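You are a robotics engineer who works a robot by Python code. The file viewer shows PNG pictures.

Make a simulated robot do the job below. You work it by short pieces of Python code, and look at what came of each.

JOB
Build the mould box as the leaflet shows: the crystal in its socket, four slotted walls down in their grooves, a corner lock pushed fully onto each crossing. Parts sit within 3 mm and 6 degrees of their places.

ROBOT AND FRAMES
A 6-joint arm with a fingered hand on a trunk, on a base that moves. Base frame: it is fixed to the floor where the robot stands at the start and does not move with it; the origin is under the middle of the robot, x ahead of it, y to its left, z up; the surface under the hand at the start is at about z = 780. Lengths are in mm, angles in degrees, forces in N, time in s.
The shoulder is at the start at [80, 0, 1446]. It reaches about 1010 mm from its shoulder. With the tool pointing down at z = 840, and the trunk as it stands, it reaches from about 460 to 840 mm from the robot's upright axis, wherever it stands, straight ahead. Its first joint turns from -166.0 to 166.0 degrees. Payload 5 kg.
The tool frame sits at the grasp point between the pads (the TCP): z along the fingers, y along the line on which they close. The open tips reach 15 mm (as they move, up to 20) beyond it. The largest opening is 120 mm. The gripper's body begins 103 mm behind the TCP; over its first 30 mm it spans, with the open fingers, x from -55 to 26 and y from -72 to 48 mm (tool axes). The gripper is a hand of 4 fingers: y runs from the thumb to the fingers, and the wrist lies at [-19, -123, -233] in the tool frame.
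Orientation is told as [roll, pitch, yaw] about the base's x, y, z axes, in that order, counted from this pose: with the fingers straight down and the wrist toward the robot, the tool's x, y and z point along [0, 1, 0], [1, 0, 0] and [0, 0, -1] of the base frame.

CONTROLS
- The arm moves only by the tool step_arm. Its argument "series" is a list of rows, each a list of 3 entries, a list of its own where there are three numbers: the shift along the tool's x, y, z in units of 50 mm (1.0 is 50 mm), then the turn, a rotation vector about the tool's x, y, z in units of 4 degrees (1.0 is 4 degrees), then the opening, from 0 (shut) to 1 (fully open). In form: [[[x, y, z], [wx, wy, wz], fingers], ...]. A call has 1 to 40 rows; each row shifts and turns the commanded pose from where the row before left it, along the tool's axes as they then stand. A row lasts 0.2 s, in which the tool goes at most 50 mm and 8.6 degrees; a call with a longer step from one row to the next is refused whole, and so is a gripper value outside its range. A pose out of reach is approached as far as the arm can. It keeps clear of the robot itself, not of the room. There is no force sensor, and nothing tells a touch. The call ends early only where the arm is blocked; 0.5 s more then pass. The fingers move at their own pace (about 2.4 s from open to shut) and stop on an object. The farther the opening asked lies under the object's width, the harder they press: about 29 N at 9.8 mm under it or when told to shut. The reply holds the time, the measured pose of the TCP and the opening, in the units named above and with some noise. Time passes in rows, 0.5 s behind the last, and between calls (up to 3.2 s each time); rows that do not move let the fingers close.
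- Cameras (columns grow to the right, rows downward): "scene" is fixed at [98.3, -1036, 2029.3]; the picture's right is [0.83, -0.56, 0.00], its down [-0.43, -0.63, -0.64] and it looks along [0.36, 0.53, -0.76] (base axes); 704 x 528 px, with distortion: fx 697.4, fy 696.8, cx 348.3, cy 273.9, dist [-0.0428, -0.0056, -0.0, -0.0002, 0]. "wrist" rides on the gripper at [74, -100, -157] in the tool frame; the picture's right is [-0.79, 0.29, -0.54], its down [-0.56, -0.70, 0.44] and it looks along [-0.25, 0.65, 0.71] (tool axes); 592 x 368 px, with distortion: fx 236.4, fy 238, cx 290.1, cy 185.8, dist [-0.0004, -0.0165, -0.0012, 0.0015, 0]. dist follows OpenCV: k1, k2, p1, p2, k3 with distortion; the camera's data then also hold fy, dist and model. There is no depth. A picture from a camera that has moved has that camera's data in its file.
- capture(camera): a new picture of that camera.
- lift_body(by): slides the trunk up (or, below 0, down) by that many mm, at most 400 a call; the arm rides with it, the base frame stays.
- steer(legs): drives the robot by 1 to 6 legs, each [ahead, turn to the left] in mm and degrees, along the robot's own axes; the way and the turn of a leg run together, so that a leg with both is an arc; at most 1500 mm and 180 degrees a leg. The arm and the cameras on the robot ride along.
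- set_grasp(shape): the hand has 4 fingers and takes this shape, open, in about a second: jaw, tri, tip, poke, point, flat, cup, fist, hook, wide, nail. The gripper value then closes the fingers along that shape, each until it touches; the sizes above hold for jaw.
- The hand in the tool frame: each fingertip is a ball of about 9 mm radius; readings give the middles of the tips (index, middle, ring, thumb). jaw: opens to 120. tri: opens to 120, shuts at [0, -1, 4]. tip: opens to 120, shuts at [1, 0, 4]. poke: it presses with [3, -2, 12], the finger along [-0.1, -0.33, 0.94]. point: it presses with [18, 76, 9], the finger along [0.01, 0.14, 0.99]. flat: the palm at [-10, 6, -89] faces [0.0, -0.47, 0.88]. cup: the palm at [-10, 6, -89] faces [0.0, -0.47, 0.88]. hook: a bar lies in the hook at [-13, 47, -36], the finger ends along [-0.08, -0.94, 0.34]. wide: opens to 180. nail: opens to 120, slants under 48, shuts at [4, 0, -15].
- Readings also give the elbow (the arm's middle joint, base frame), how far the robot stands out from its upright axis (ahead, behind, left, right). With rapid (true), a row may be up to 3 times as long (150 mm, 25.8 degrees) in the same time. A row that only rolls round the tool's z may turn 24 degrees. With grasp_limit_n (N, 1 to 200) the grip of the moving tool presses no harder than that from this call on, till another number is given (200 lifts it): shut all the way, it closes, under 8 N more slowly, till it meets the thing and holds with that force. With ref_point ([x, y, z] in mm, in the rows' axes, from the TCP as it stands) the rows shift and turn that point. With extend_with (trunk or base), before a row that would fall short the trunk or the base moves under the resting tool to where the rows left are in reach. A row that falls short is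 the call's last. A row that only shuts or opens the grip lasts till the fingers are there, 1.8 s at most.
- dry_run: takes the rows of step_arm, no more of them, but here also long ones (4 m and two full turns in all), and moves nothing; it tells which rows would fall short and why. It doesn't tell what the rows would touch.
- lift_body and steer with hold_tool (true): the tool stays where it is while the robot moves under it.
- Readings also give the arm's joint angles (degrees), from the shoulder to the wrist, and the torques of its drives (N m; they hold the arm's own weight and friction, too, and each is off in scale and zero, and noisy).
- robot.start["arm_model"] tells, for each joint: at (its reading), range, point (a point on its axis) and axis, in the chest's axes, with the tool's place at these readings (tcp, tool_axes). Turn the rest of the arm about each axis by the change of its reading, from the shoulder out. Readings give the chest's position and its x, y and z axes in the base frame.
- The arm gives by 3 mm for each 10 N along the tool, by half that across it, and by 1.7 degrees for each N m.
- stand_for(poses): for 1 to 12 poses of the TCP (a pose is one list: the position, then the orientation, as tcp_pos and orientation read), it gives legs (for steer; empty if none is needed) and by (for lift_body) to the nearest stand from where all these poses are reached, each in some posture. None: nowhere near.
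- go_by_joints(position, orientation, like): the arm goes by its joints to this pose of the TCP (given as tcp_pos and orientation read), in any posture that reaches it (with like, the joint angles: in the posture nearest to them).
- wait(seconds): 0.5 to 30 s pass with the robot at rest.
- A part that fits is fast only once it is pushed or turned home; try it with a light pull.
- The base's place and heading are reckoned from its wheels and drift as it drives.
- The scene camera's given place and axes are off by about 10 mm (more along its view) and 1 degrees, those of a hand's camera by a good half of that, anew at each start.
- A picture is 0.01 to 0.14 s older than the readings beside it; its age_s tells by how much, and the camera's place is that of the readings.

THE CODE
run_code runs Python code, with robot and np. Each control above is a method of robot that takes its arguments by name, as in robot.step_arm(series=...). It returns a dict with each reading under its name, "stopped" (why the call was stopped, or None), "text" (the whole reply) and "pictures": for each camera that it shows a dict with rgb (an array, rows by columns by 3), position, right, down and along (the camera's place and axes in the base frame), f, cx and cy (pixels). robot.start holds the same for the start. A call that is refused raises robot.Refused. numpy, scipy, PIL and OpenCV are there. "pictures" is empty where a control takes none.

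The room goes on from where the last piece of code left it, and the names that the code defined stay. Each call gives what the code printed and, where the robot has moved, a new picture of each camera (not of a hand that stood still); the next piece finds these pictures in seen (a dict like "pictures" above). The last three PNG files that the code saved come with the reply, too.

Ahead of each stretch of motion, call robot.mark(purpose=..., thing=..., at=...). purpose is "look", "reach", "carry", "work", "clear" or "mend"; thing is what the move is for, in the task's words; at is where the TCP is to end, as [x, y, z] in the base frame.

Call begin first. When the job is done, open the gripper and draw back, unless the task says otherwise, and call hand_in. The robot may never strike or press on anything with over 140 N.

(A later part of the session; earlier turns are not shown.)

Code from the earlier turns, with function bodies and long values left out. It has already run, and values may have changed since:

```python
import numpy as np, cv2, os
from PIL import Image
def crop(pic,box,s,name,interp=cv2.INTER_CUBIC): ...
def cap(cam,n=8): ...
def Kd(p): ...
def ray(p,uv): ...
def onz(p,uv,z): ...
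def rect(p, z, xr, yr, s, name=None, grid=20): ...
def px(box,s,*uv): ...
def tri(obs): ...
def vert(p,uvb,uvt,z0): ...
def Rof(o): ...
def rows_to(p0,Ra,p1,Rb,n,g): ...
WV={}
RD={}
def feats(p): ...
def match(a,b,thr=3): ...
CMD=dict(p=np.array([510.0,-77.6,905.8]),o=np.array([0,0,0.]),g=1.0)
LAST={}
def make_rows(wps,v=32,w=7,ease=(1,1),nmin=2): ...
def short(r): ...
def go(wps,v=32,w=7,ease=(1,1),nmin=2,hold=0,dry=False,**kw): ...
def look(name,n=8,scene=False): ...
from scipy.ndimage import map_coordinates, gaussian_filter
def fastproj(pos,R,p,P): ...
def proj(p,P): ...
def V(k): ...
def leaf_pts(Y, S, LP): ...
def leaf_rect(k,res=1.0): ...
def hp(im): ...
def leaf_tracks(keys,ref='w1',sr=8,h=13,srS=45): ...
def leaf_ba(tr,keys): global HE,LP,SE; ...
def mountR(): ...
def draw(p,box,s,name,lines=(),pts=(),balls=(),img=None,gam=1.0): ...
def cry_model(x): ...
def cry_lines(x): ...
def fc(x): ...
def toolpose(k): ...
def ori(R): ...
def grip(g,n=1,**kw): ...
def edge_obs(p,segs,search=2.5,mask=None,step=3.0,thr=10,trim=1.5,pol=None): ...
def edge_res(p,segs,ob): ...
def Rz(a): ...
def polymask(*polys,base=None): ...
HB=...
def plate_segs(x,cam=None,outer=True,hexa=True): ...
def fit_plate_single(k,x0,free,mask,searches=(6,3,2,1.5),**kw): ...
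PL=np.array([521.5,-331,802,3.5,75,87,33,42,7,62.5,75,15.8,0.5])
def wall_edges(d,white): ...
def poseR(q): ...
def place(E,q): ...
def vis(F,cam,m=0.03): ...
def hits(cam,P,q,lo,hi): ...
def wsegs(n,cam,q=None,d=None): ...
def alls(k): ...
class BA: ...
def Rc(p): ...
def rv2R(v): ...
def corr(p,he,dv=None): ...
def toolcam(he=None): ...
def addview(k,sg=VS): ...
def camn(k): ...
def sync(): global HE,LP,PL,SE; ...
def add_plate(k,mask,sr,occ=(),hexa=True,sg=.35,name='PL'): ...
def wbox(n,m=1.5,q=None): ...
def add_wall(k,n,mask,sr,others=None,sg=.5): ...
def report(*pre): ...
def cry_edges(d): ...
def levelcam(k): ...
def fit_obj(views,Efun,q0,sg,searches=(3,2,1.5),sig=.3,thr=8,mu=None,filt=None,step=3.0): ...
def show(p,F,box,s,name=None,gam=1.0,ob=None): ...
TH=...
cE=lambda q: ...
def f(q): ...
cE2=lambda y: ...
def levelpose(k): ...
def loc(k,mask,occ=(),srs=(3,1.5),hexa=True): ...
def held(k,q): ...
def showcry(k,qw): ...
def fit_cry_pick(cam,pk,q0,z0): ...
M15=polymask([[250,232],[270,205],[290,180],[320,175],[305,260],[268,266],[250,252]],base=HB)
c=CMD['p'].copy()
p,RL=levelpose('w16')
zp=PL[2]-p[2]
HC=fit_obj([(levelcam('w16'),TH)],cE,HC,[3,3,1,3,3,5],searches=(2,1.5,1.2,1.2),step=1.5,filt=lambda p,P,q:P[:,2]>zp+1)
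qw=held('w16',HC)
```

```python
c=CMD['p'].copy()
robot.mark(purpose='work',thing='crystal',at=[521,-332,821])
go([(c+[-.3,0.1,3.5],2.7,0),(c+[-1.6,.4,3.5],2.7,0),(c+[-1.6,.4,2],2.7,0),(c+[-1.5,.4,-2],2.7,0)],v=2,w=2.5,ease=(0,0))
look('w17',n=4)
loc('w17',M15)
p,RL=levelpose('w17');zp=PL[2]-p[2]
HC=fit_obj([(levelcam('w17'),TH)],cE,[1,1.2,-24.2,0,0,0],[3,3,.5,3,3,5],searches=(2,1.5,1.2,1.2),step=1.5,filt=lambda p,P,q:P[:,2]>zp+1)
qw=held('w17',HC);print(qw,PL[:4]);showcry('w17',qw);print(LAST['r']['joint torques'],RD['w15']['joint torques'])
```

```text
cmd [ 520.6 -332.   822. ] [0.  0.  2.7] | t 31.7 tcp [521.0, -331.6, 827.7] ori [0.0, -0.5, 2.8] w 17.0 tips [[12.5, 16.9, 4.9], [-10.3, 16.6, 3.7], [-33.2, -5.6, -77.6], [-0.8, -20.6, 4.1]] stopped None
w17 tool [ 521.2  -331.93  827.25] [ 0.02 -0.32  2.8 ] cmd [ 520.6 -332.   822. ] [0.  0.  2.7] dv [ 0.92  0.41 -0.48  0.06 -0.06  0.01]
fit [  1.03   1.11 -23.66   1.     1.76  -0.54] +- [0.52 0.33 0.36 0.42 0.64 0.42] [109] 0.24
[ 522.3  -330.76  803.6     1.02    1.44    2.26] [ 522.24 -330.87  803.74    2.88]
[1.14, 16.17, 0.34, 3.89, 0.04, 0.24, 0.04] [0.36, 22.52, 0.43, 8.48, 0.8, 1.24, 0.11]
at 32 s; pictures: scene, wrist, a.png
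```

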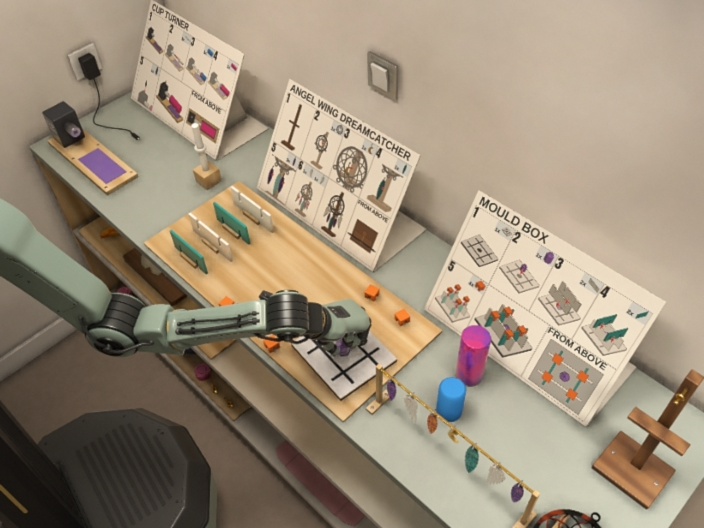

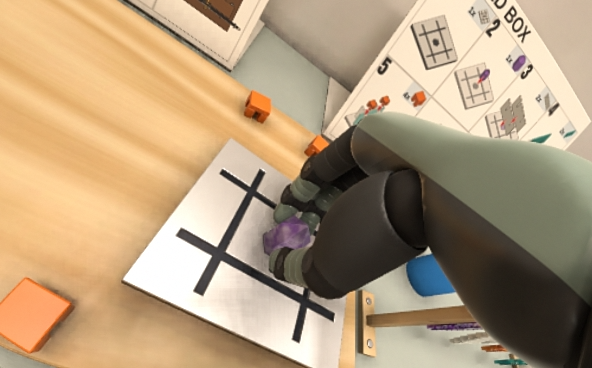

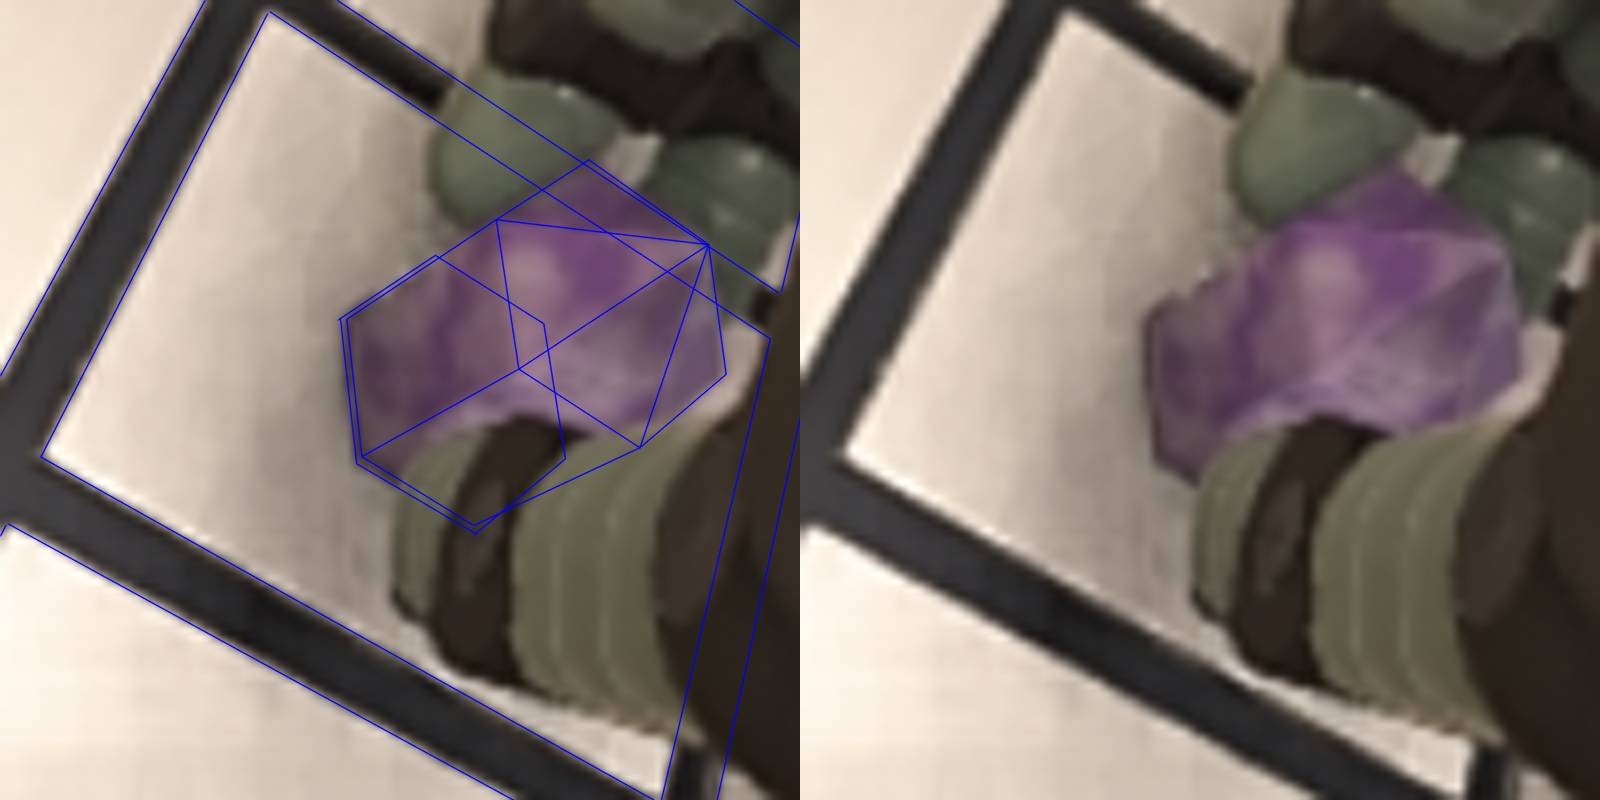

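```python
def enh(p,box,s,lo,hi):
    x0,y0,x1,y1=box;im=p['rgbf'][y0:y1,x0:x1].astype(np.float32)
    return np.clip((cv2.resize(im,None,fx=s,fy=s,interpolation=cv2.INTER_CUBIC)-lo)/(hi-lo)*255,0,255).astype(np.uint8)
Image.fromarray(enh(WV['w8'],(150,185,300,352),8,15,100)).save('a.png')
Image.fromarray(np.hstack([enh(WV['w12'],(170,150,320,290),5,10,90),enh(WV['w2'],(335,275,435,368),7.53,10,200)[:700]])).save('b.png')
Image.fromarray(np.hstack([enh(WV['w3'],(375,245,465,350),8,0,220),enh(WV['w12'],(110,215,200,320),8,0,255)])).save('c.png')
```

```text
at 32 s; pictures: a.png, b.png, c.png
```

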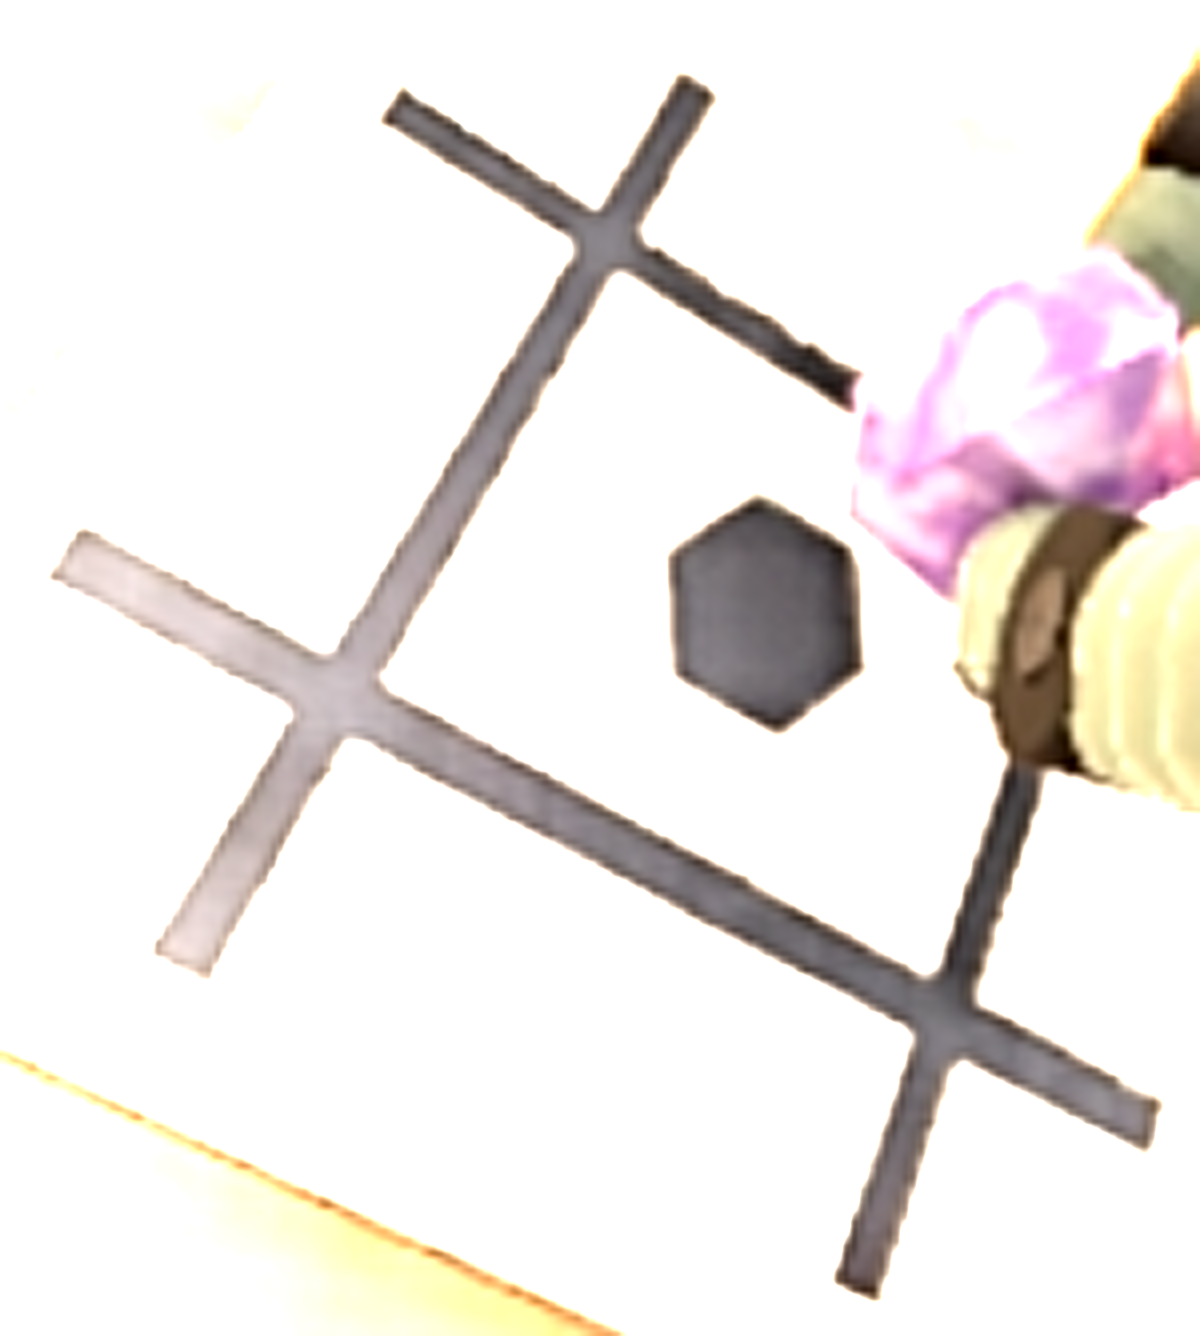

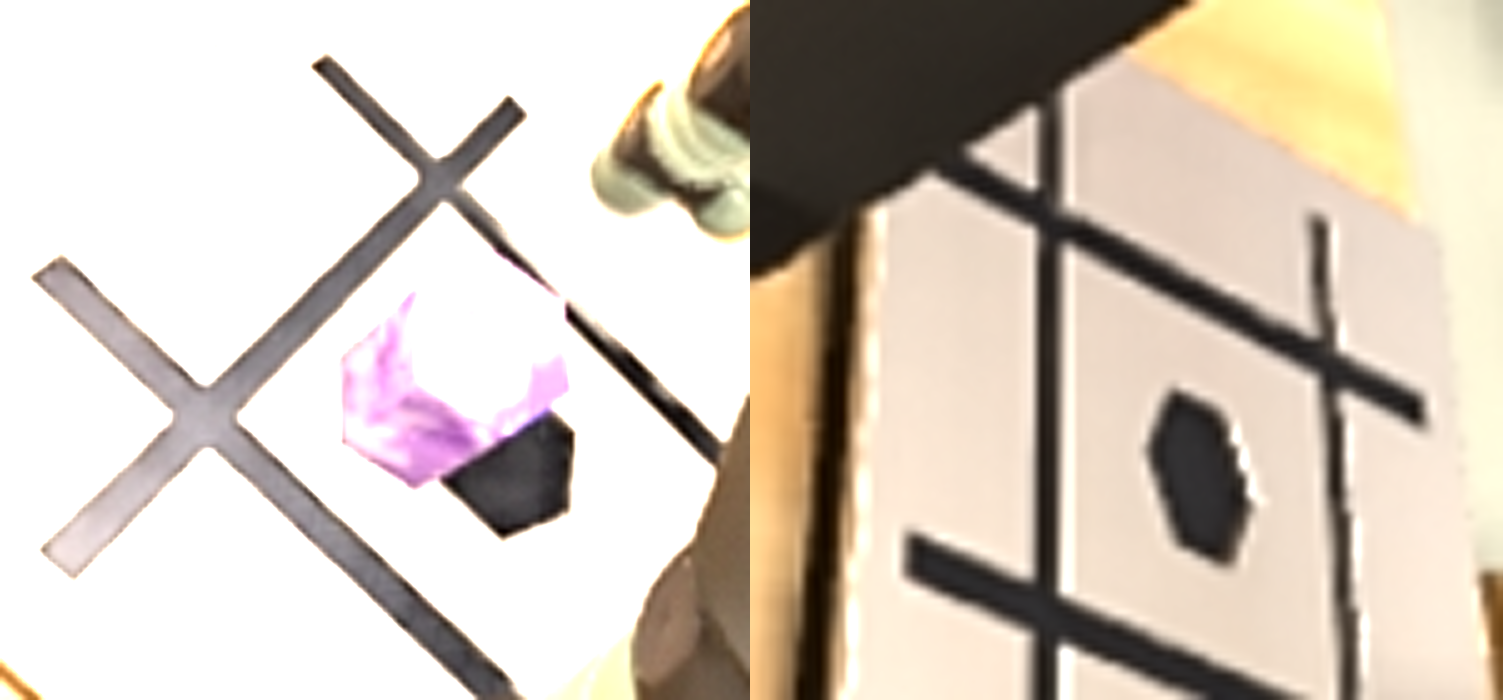

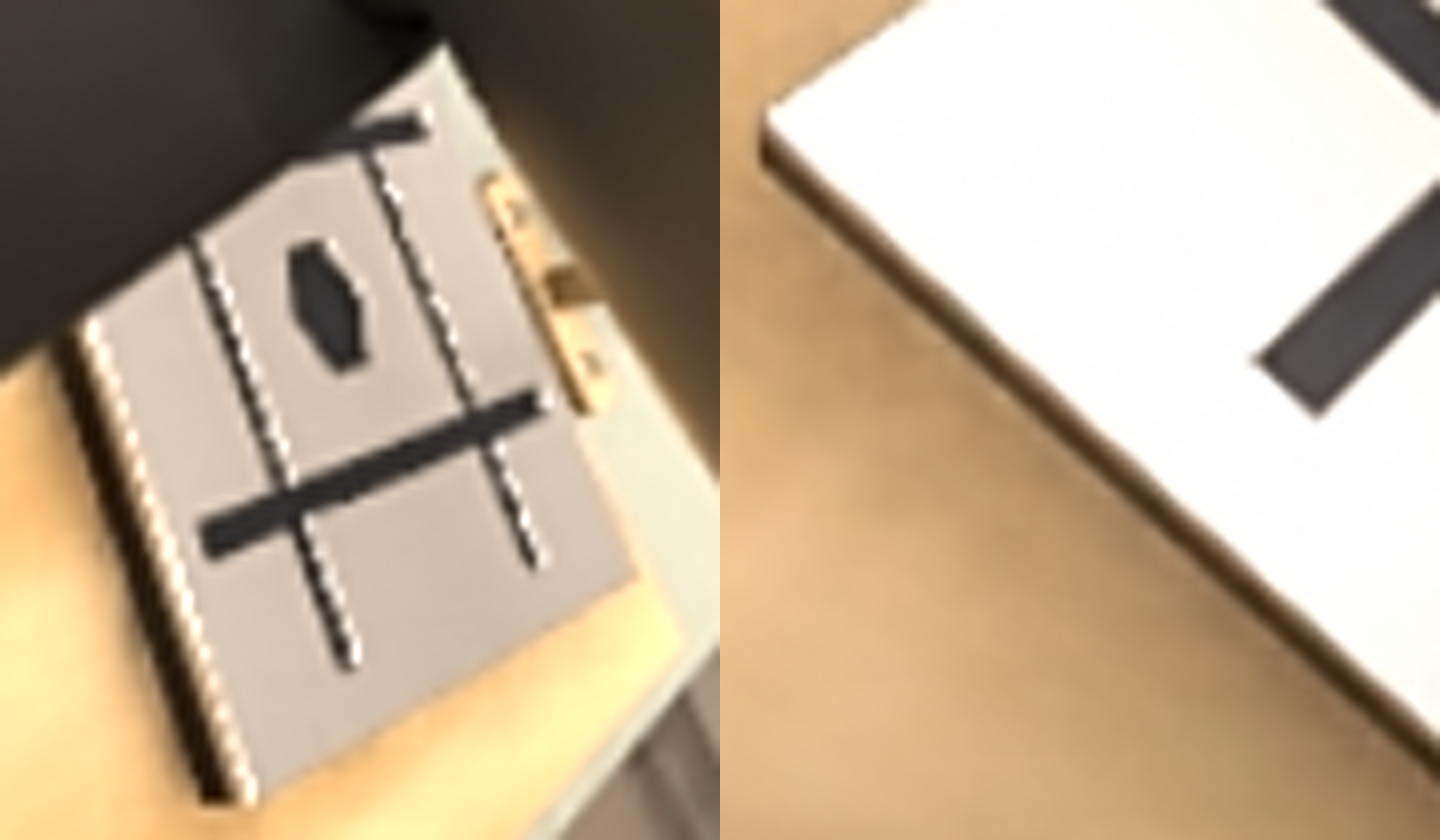

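```python
def prof(k,a,b,d,ts,n=150):
    v=V(k);R=Rz(PL[3]);a,b,d=[np.array(q,float) for q in(a,b,d)]
    P=(a+(b-a)*np.linspace(0,1,n)[:,None])[None]+ts[:,None,None]*d
    uv=proj(v,P.reshape(-1,3)@R.T+PL[:3]).reshape(len(ts),n,2)
    return np.stack([map_coordinates(v['rgbf'][...,c],[uv[...,1],uv[...,0]],order=3).mean(1) for c in range(3)],1)
def plot(curves,name,w=1300,h=260):
    out=[]
    for t,ts,y in curves:
        im=np.full((h,w,3),255,np.uint8);X=(ts-ts[0])/(ts[-1]-ts[0])*(w-1)
        for g in range(int(np.ceil(min(ts))),int(max(ts))+1):
            u=int((g-ts[0])/(ts[-1]-ts[0])*(w-1));cv2.line(im,(u,0),(u,h),(220,220,220),1);cv2.putText(im,str(g),(u+2,h-4),0,.4,(0,0,0),1)
        for c,col in enumerate([(255,0,0),(0,160,0),(0,0,255)]): cv2.polylines(im,[np.c_[X,h-1-y[:,c]*(h-1)/260].astype(np.int32)],False,col,1,cv2.LINE_AA)
        cv2.putText(im,t,(10,16),0,.55,(0,0,0),1);out.append(im)
    Image.fromarray(np.vstack(out)).save(name)
ts=np.arange(4,-20,-.1)
plot([('w3 +y side',ts,prof('w3',(-70,87,0),(-10,87,0),(0,0,1),ts)),('w2 +y side',ts,prof('w2',(-40,87,0),(5,87,0),(0,0,1),ts)),('w12 -x side',ts,prof('w12',(-75,30,0),(-75,80,0),(0,0,1),ts)),('scene -y side',ts,prof('S:s2',(-70,-87,0),(-20,-87,0),(0,0,1),ts))],'a.png')
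ts=np.arange(-10,10,.1)
plot([('w3 groove y=42',ts,prof('w3',(-28,42,0),(10,42,0),(0,1,0),ts)),('w2 groove y=42',ts,prof('w2',(-25,42,0),(25,42,0),(0,1,0),ts)),('w17 groove x=33',ts,prof('w17',(33,50,0),(33,72,0),(1,0,0),ts)),('w8 groove y=-42',ts,prof('w8',(-58,-42,0),(-40,-42,0),(0,1,0),ts)),('w8 groove y=42',ts,prof('w8',(-25,42,0),(25,42,0),(0,1,0),ts))],'b.png')
for k in ['w3','w2','w12','w17','w8']: print(k,Rz(PL[3]).T@(V(k)['position']-PL[:3]))
```

```text
w3 [ 25.49 445.12 258.9 ]
w2 [-95.71 333.18 258.38]
w12 [-112.93   40.48  179.35]
w17 [-101.55   73.35  179.77]
w8 [-95.64  67.86 232.94]
at 32 s; pictures: a.png, b.png
```

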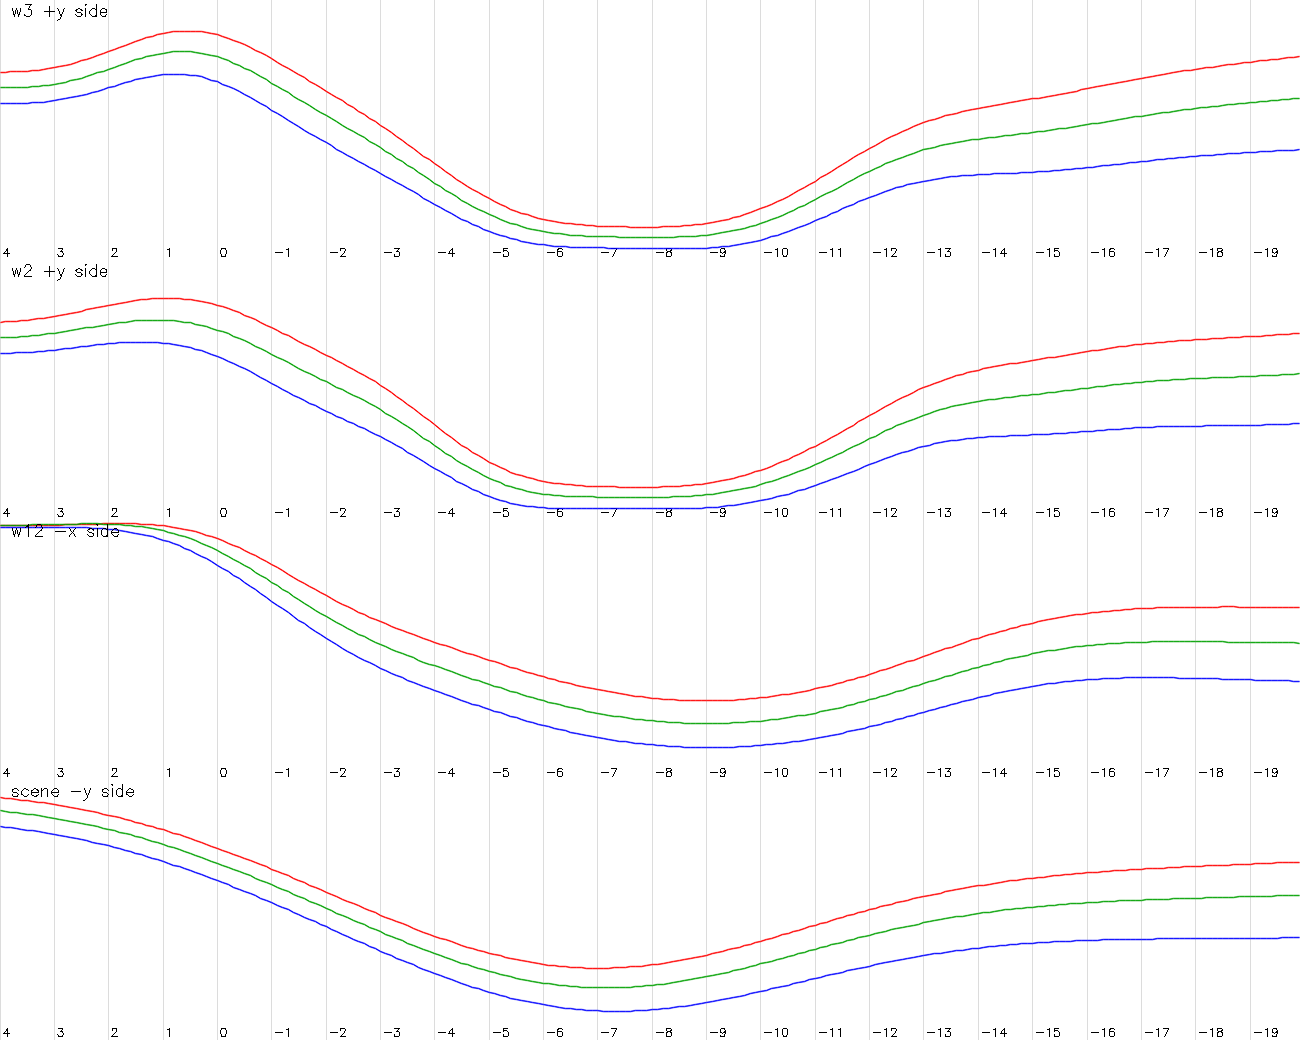

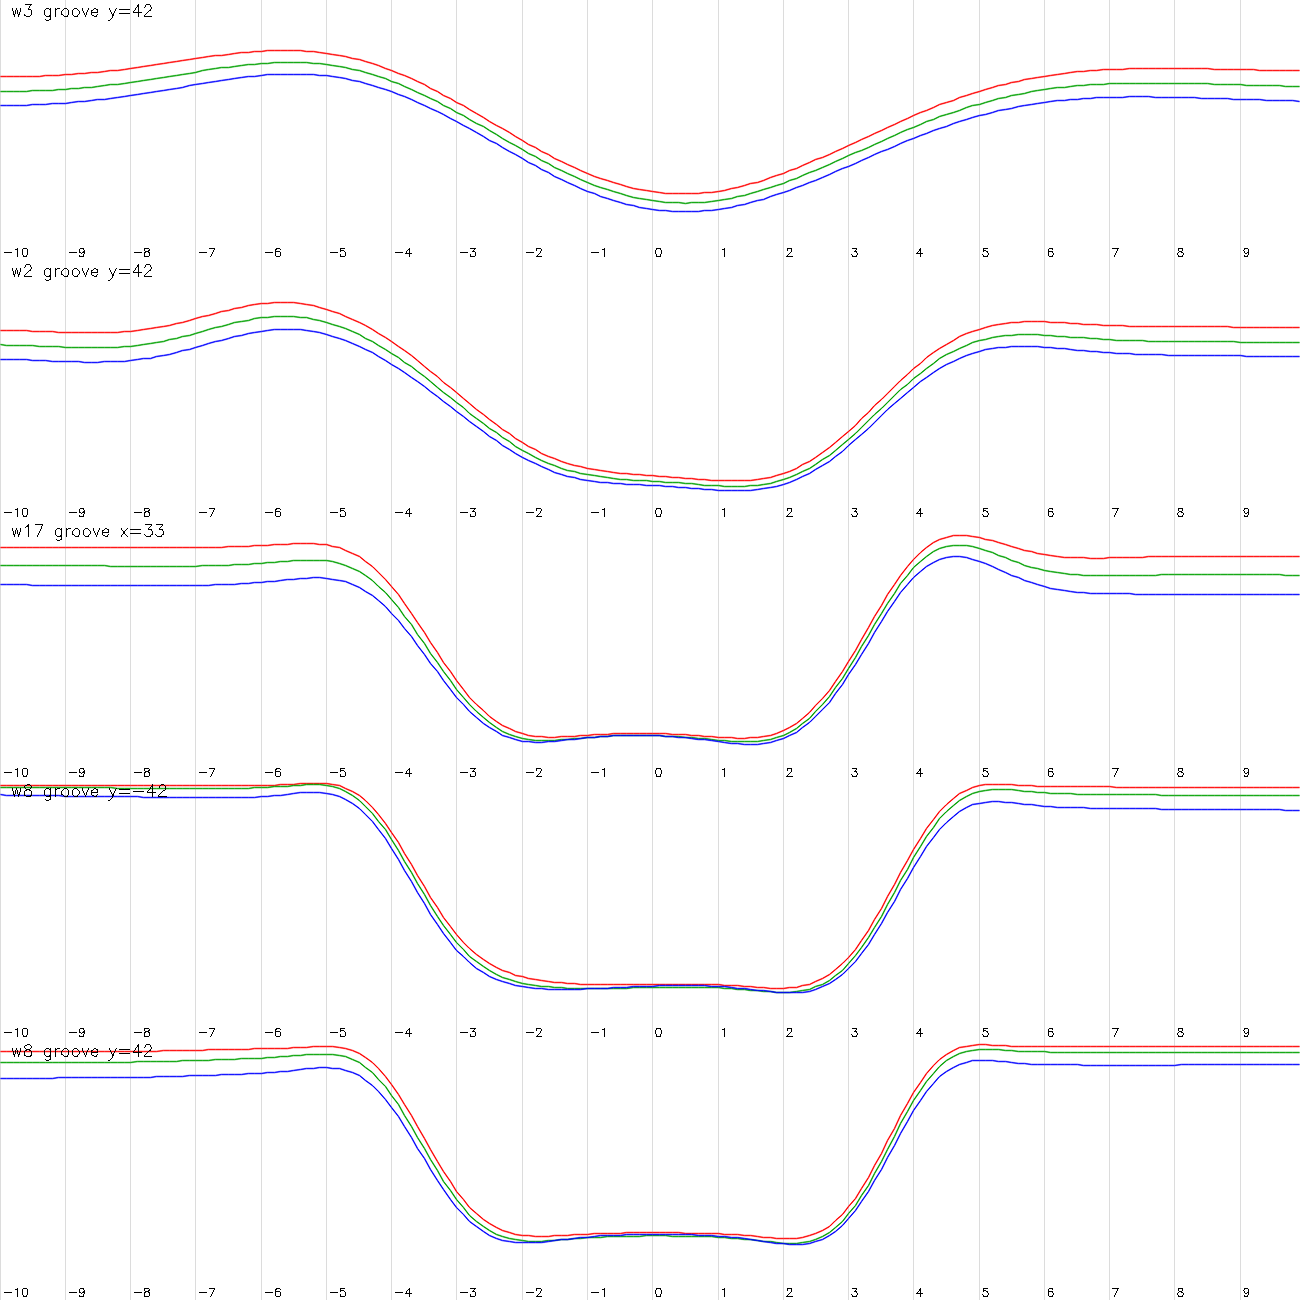

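```python
look('w18',n=16,scene=True)
vs=V('S:w18');F=cE(qw)
a=draw(vs,(328,330,360,362),24,None,list(plate_segs(PL,vs['position']))+list(F[vis(F,vs['position'])][:,:2]));b=draw(vs,(328,330,360,362),24,None)
Image.fromarray(np.hstack([a,b])).save('a.png')
Image.fromarray(np.hstack([draw(V(k),(255,212,315,262),10,None,gam=.8) for k in['w15','w16','w18']])).save('b.png')
```

```text
at 32 s; pictures: a.png, b.png
```

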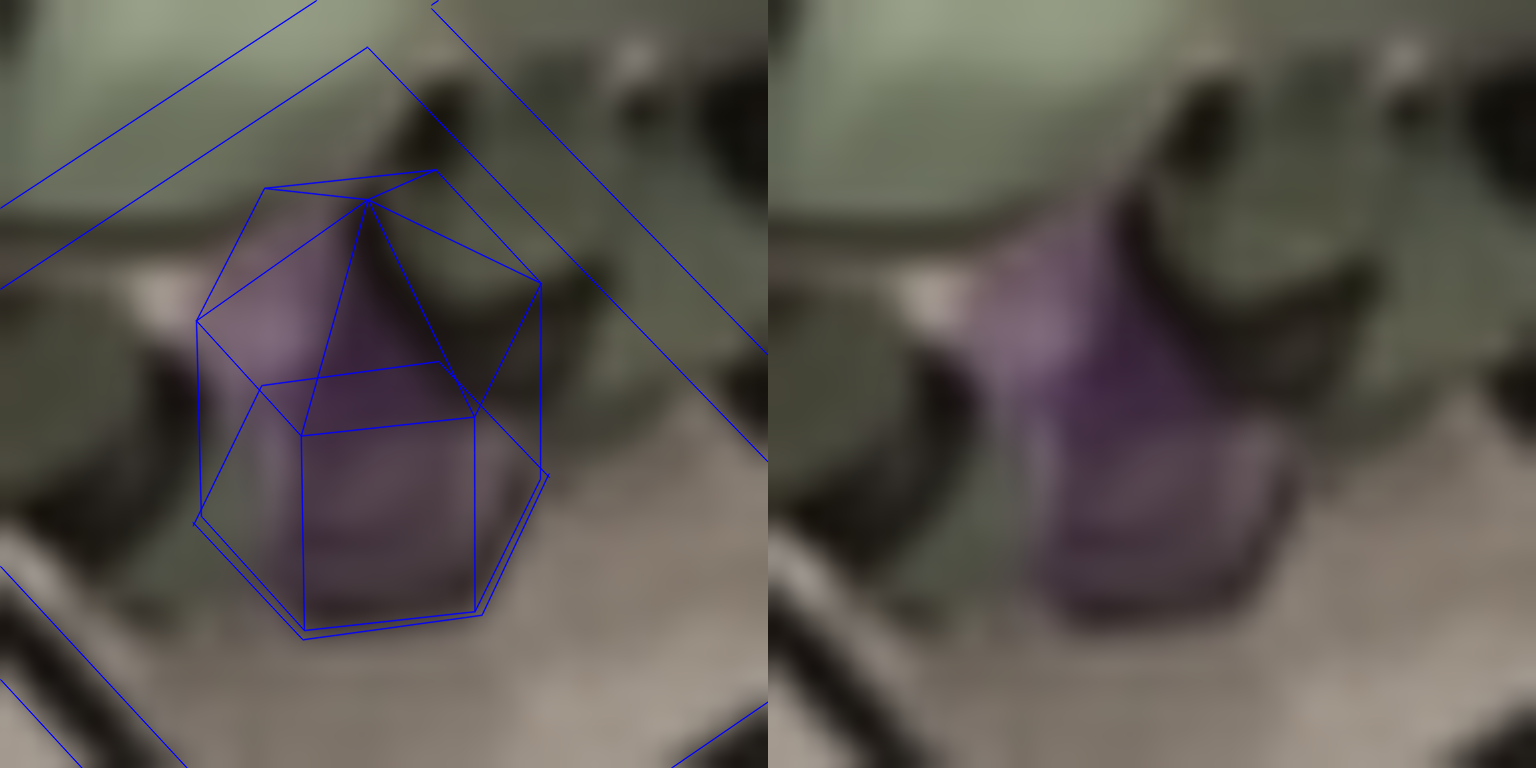

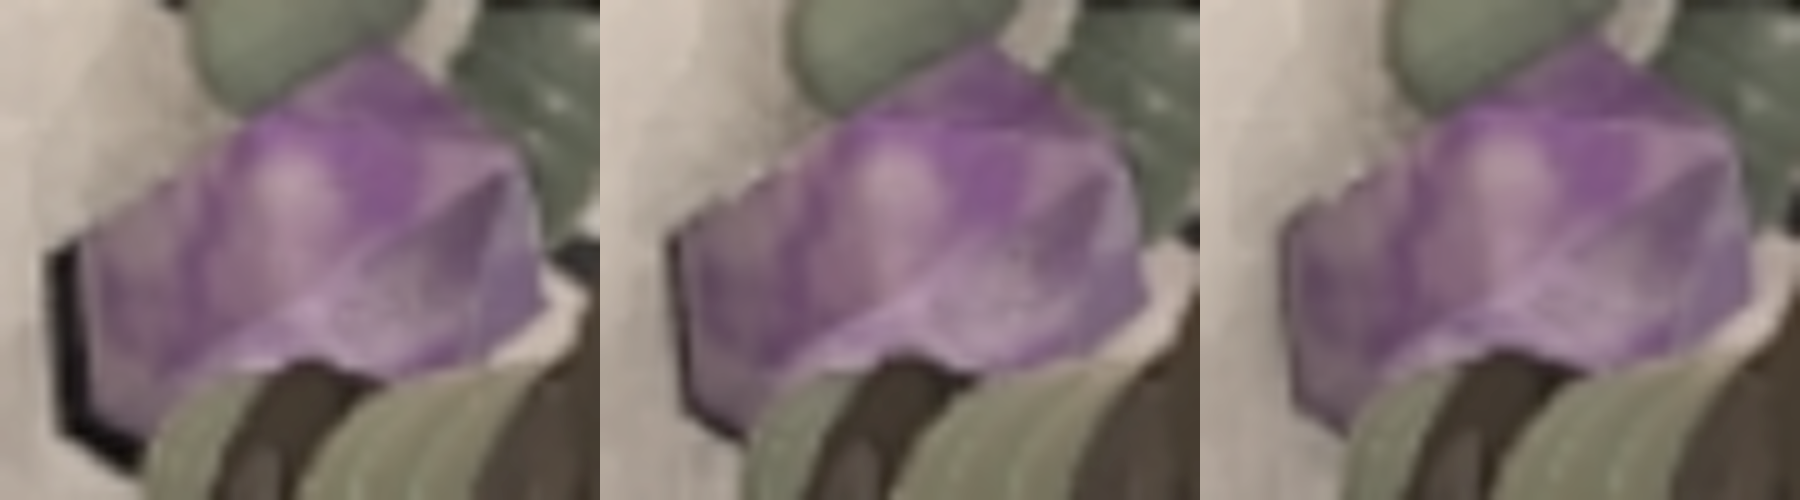

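```python
c=CMD['p'].copy()
go([(c+[0.3,-.2,-4.5],2.8,0)],v=1.5,ease=(0,0),hold=1,grasp_limit_n=22)
look('w19',n=4)
loc('w19',M15)
p,RL=levelpose('w19');zp=PL[2]-p[2]
HC=fit_obj([(levelcam('w19'),TH)],cE,[1,1.2,-23.5,0,0,0],[3,3,1,3,3,5],searches=(2,1.5,1.2,1.2),step=1.5,filt=lambda p,P,q:P[:,2]>zp+1)
qw=held('w19',HC);print(qw,PL[:4]);showcry('w19',qw);print(LAST['r']['joint torques'],RD['w15']['joint torques'])
```

```text
cmd [ 520.9 -332.2  817.5] [0.  0.  2.8] | t 32.8 tcp [519.5, -332.1, 826.4] ori [0.1, -0.5, 2.8] w 17.3 tips [[13.5, 15.4, 4.6], [-12.4, 15.7, 4.6], [-33.2, -5.6, -77.6], [-0.4, -20.9, 2.6]] stopped None
w19 tool [ 521.13 -332.54  826.09] [ 0.11 -0.29  2.82] cmd [ 520.9 -332.2  817.5] [0.  0.  2.8] dv [-0.28  0.43 -0.37  0.04 -0.02  0.01]
fit [ -0.88   3.25 -20.89   2.73   3.31   0.52] +- [0.23 0.18 0.41 0.23 0.28 0.41] [124] 0.22
[ 520.19 -329.29  805.21    2.84    3.02    3.34] [ 522.29 -330.96  803.75    2.89]
[1.01, 14.16, 0.02, 2.76, -0.56, 0.24, -0.09] [0.36, 22.52, 0.43, 8.48, 0.8, 1.24, 0.11]
at 33 s; pictures: scene, wrist, a.png
```

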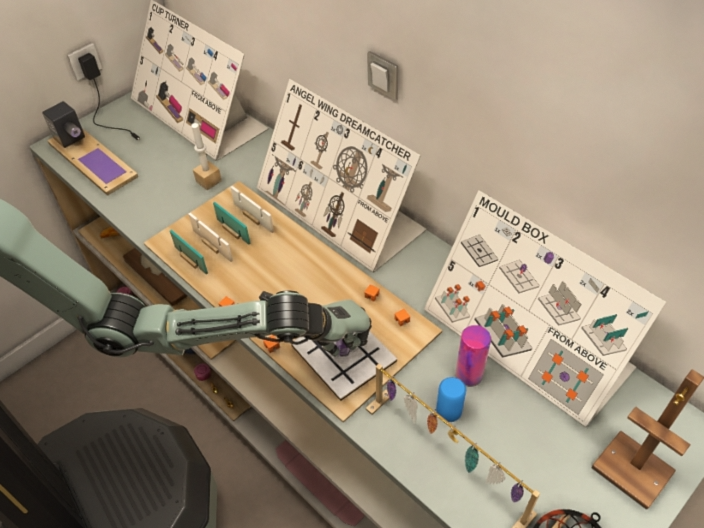

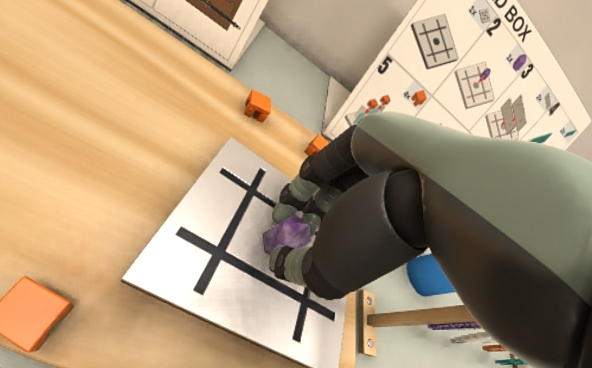

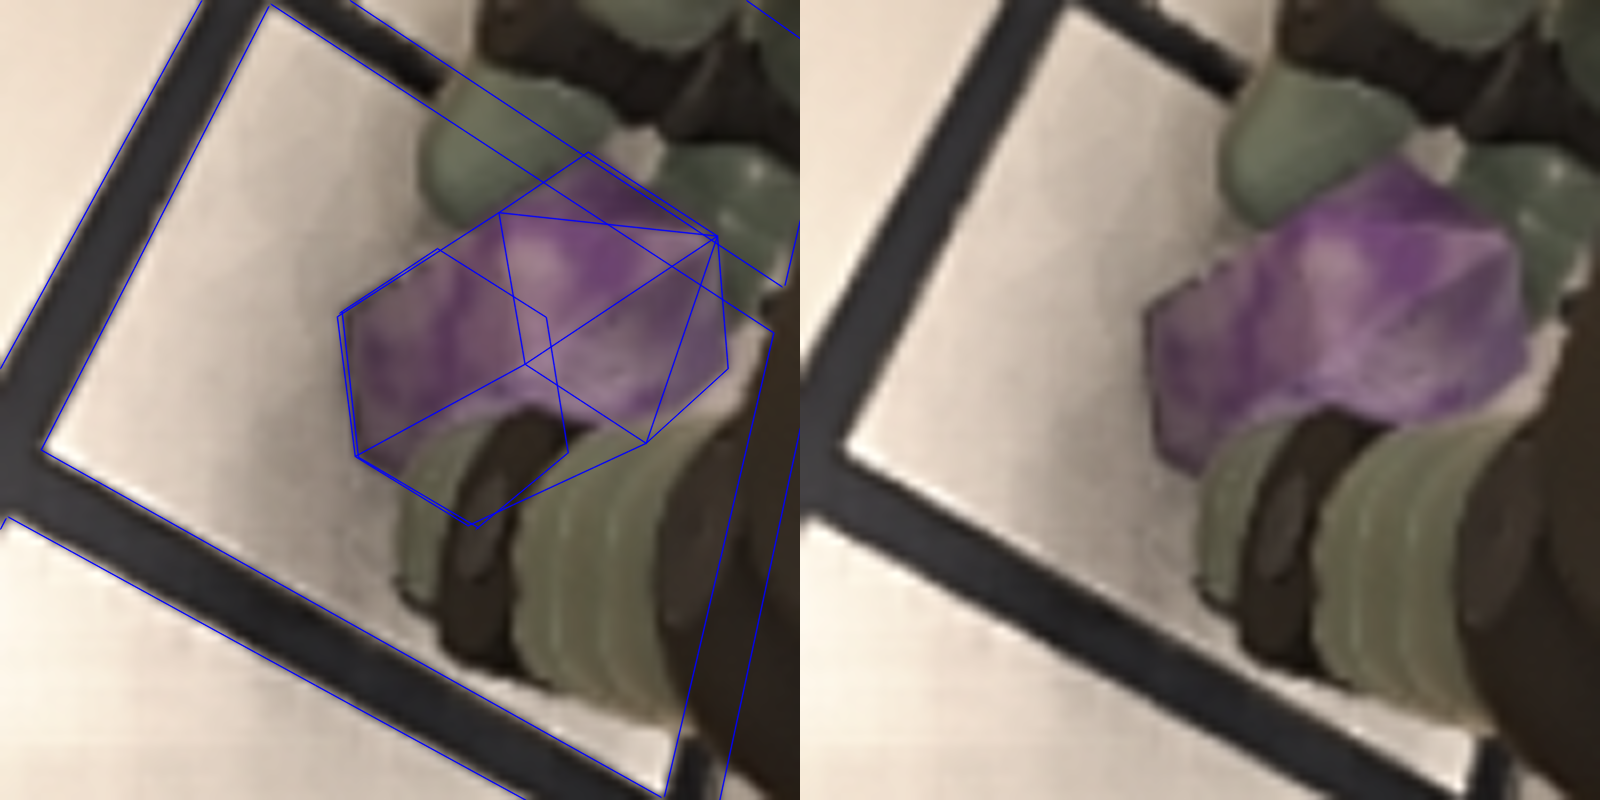

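```python
AM=robot.start['arm_model']
def fk(r,q=None):
    q=np.array(r['joint angles'] if q is None else q);T=np.eye(4);ax=[];pt=[]
    for i in range(7):
        a=np.array(AM['axis'][i]);p=np.array(AM['point'][i]);ax.append(T[:3,:3]@a);pt.append(T[:3,:3]@p+T[:3,3])
        M=np.eye(4);M[:3,:3]=rv2R(a*(q[i]-AM['at'][i]));M[:3,3]=p-M[:3,:3]@p;T=T@M
    tcp=T[:3,:3]@AM['tcp']+T[:3,3]
    J=np.array([np.cross(a,tcp-p)/1000 for a,p in zip(ax,pt)])
    return tcp+r['chest position'],J
def force(r,r0):
    t,J=fk(r);d=np.array(r['joint torques'])-r0['joint torques']
    return np.linalg.lstsq(J,-d,rcond=None)[0]
for k in ['w13','w14','w15','w16','w17','w19']:
    r=RD[k];t,J=fk(r);print(k,t,r['tcp_pos'],WV[k]['cmd'][0],r['chest position'],r['chest axes'][0],'F',force(r,RD['w15']))
print(J.round(3));print(RD['w19']['text'])
```

```text
w13 [ 516.38 -313.57  829.63] [516.4, -313.4, 829.5] [ 516.2 -311.2  830. ] [-81.0, -0.6, 1338.6] [1.0, 0.0005, -0.0001] F [-0.11  0.88  1.69]
w14 [ 516.58 -312.39  829.62] [516.5, -313.5, 829.7] [ 516.2 -311.2  830. ] [-81.0, -0.6, 1338.7] [1.0, 0.0005, -0.0001] F [1.54 0.44 1.01]
w15 [ 523.5  -332.64  833.  ] [523.3, -332.3, 832.7] [ 523.9 -332.1  833. ] [-81.1, -0.6, 1338.7] [1.0, 0.0005, 0.0] F [0. 0. 0.]
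w16 [ 521.38 -332.37  827.53] [522.2, -331.8, 829.2] [ 522.1 -332.4  824. ] [-81.8, -0.2, 1338.7] [1.0, 0.0005, 0.0005] F [0.14 0.62 5.87]
w17 [ 520.43 -332.93  827.21] [521.0, -331.6, 827.7] [ 520.6 -332.   822. ] [-81.9, -0.1, 1338.8] [1.0, 0.0004, 0.0006] F [ 0.79  0.62 10.46]
w19 [ 521.13 -332.07  825.94] [519.5, -332.1, 826.4] [ 520.9 -332.2  817.5] [-81.9, 1.0, 1338.9] [1.0, 0.0005, 0.0014] F [ 0.22  0.94 14.05]
[[-0.33 -0.52 -0.  ]
 [ 0.38 -0.34  0.61]
 [ 0.    0.   -0.  ]
 [ 0.12 -0.11  0.41]
 [ 0.14  0.2   0.1 ]
 [ 0.19 -0.17  0.08]
 [ 0.01  0.04  0.01]]
t: 32.8
tcp_pos: [519.5, -332.1, 826.4]
orientation: [0.1, -0.5, 2.8]
gripper_width: 17.3
shape: tri
fingertips: [[13.5, 15.4, 4.6], [-12.4, 15.7, 4.6], [-33.2, -5.6, -77.6], [-0.4, -20.9, 2.6]]
joint angles: [41.9, 24.4, 0.0, 84.6, 25.6, -81.5, -42.2]
joint torques: [1.01, 14.16, 0.02, 2.76, -0.56, 0.24, -0.09]
elbow: [150.7, -137.6, 983.4]
joints allow a turn about the tool's z of: [160.0, -70.0]
trunk travel left (down, up): [-615.0, 225.0]
robot x, y, heading: [-82.2, -0.9, -0.0]
stands out: [668.0, 296.0, 338.0, 414.0]
chest position: [-81.9, 1.0, 1338.9]
chest axes: [[1.0, 0.0005, 0.0014], [-0.0005, 1.0, -0.0008], [-0.0014, 0.0008, 1.0]]
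at 33 s; pictures: none, as the robot has not moved
```

```python
c=CMD['p'].copy()
go([(c+[0.2,-.3,5.5],2.8,0),(c+[.8,-1.2,6.3],2.8,0),(c+[.9,-1.3,5.5],2.8,0),(c+[.8,-1.2,2.5],2.8,0)],v=2,ease=(0,0),hold=1,grasp_limit_n=12)
look('w20',n=4)
loc('w20',M15)
p,RL=levelpose('w20');zp=PL[2]-p[2]
HC=fit_obj([(levelcam('w20'),TH)],cE,[1,1.2,-22.5,0,0,0],[3,3,.5,3,3,5],searches=(2,1.5,1.2,1.2),step=1.5,filt=lambda p,P,q:P[:,2]>zp+1)
qw=held('w20',HC);print(qw,PL[:4]);showcry('w20',qw);print(force(LAST['r'],RD['w15']))
```

```text
cmd [ 521.7 -333.4  820. ] [0.  0.  2.8] | t 34.3 tcp [523.2, -333.6, 826.5] ori [0.2, -0.3, 2.9] w 16.2 tips [[12.0, 16.0, 5.1], [-11.4, 15.4, 3.7], [-33.2, -5.6, -77.6], [1.1, -22.2, 4.8]] stopped None
w20 tool [ 521.99 -332.85  826.37] [ 0.16 -0.23  2.95] cmd [ 521.7 -333.4  820. ] [0.  0.  2.8] dv [-0.53 -0.55 -0.24 -0.04  0.02 -0.04]
fit [  0.36   2.03 -22.43   1.17   1.66  -1.57] +- [0.48 0.32 0.36 0.38 0.59 0.42] [113] 0.2
[ 522.33 -330.74  803.94    1.34    1.43    1.39] [ 522.45 -330.95  803.72    2.92]
[0.95 3.69 9.31]
at 34 s; pictures: scene, wrist, a.png
```

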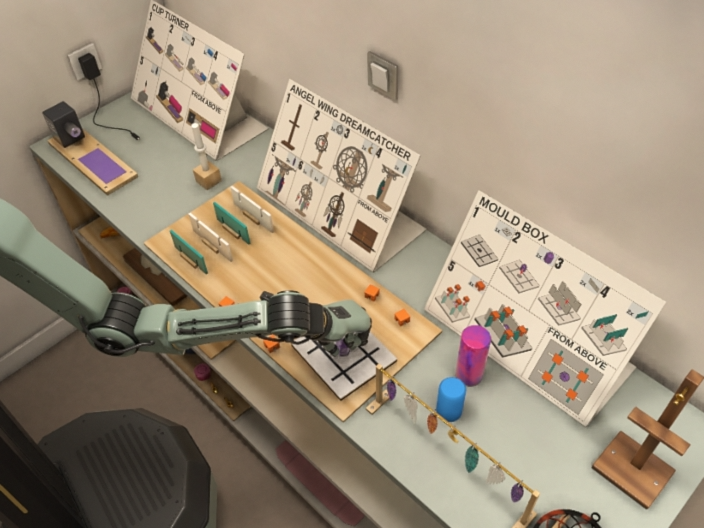

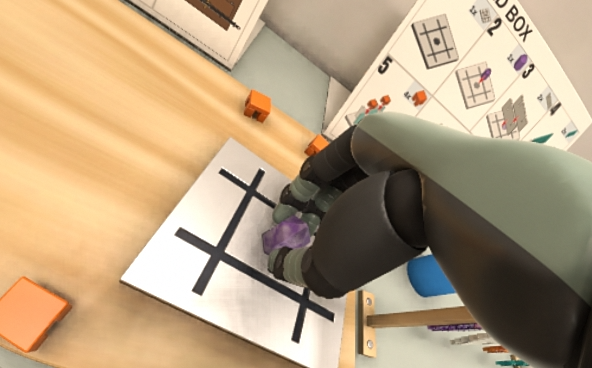

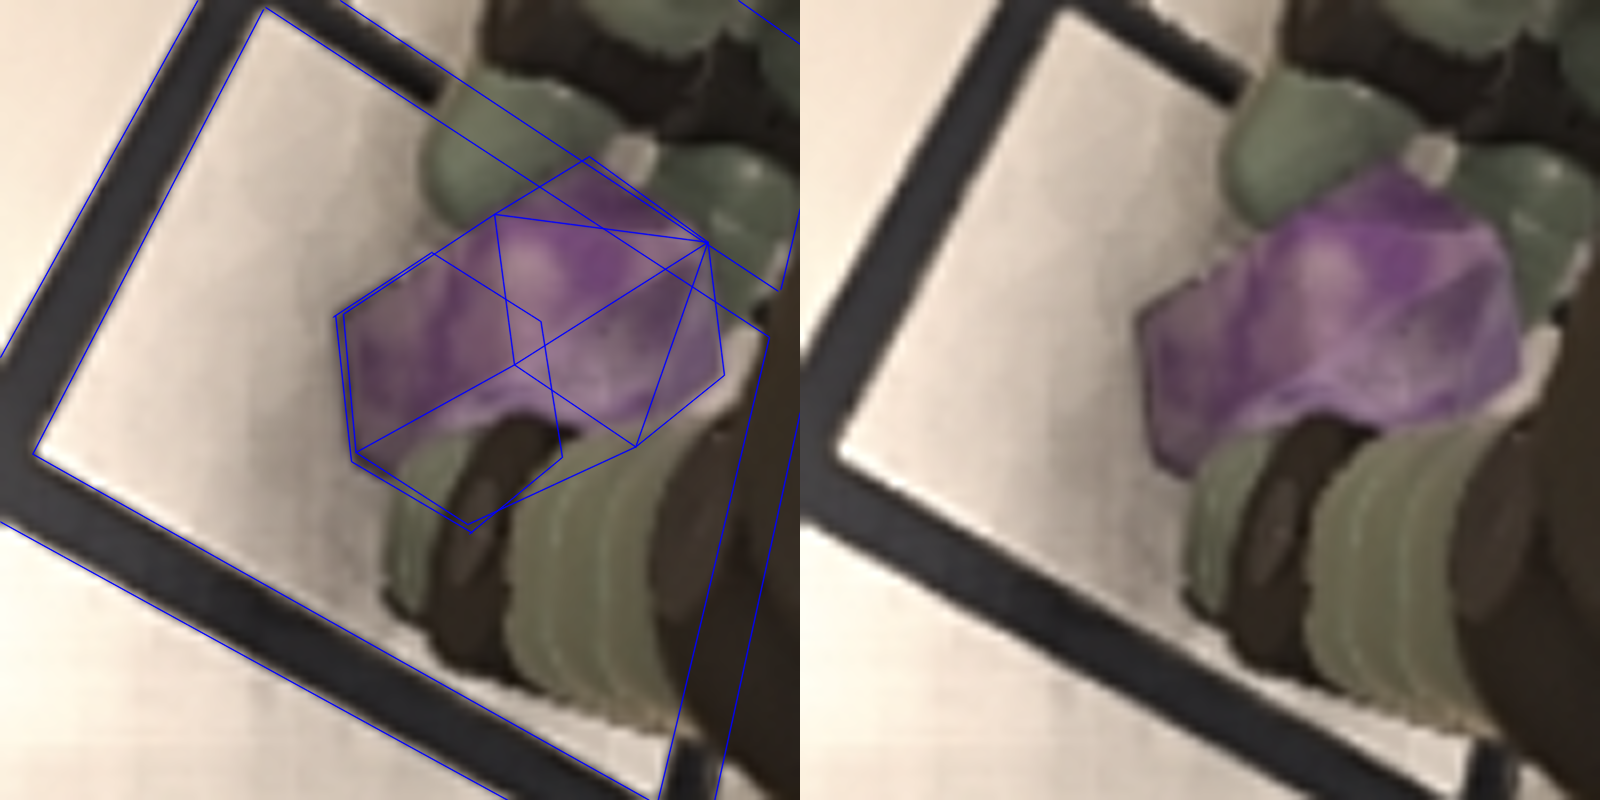

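```python
c=CMD['p'].copy()
go([(c+[-.3,.5,-12],3.6,0)],v=3,ease=(0,0),grasp_limit_n=28)
look('w21',n=2)
loc('w21',M15)
p,RL=levelpose('w21');zp=PL[2]-p[2]
HC=fit_obj([(levelcam('w21'),TH)],cE,[1,1.2,-21,0,0,0],[3,3,2,3,3,5],searches=(2.5,1.5,1.2,1.2),step=1.5,filt=lambda p,P,q:P[:,2]>zp+1)
qw=held('w21',HC);print(qw,PL[:4]);showcry('w21',qw);print(force(LAST['r'],RD['w15']))
```

```text
cmd [ 521.4 -332.9  808. ] [0.  0.  3.6] | t 35.6 tcp [522.3, -336.1, 818.2] ori [-0.4, -0.6, 3.3] w 14.6 tips [[11.0, 15.3, 5.0], [-10.9, 13.2, 2.8], [-33.2, -5.6, -77.6], [-5.2, -19.8, 3.1]] stopped None
w21 tool [ 522.55 -334.66  818.59] [-0.35 -0.55  3.41] cmd [ 521.4 -332.9  808. ] [0.  0.  3.6] dv [ 1.16 -0.26 -0.02 -0.06 -0.02  0.08]
fit [ -1.87   4.89 -16.84   1.71   0.62   6.48] +- [0.76 0.47 0.77 0.53 0.65 0.41] [76] 0.44
[ 520.56 -329.98  801.71    1.3     0.12    9.88] [ 522.32 -330.85  803.72    2.88]
[ 0.56 -1.81 16.71]
at 36 s; pictures: scene, wrist, a.png
```

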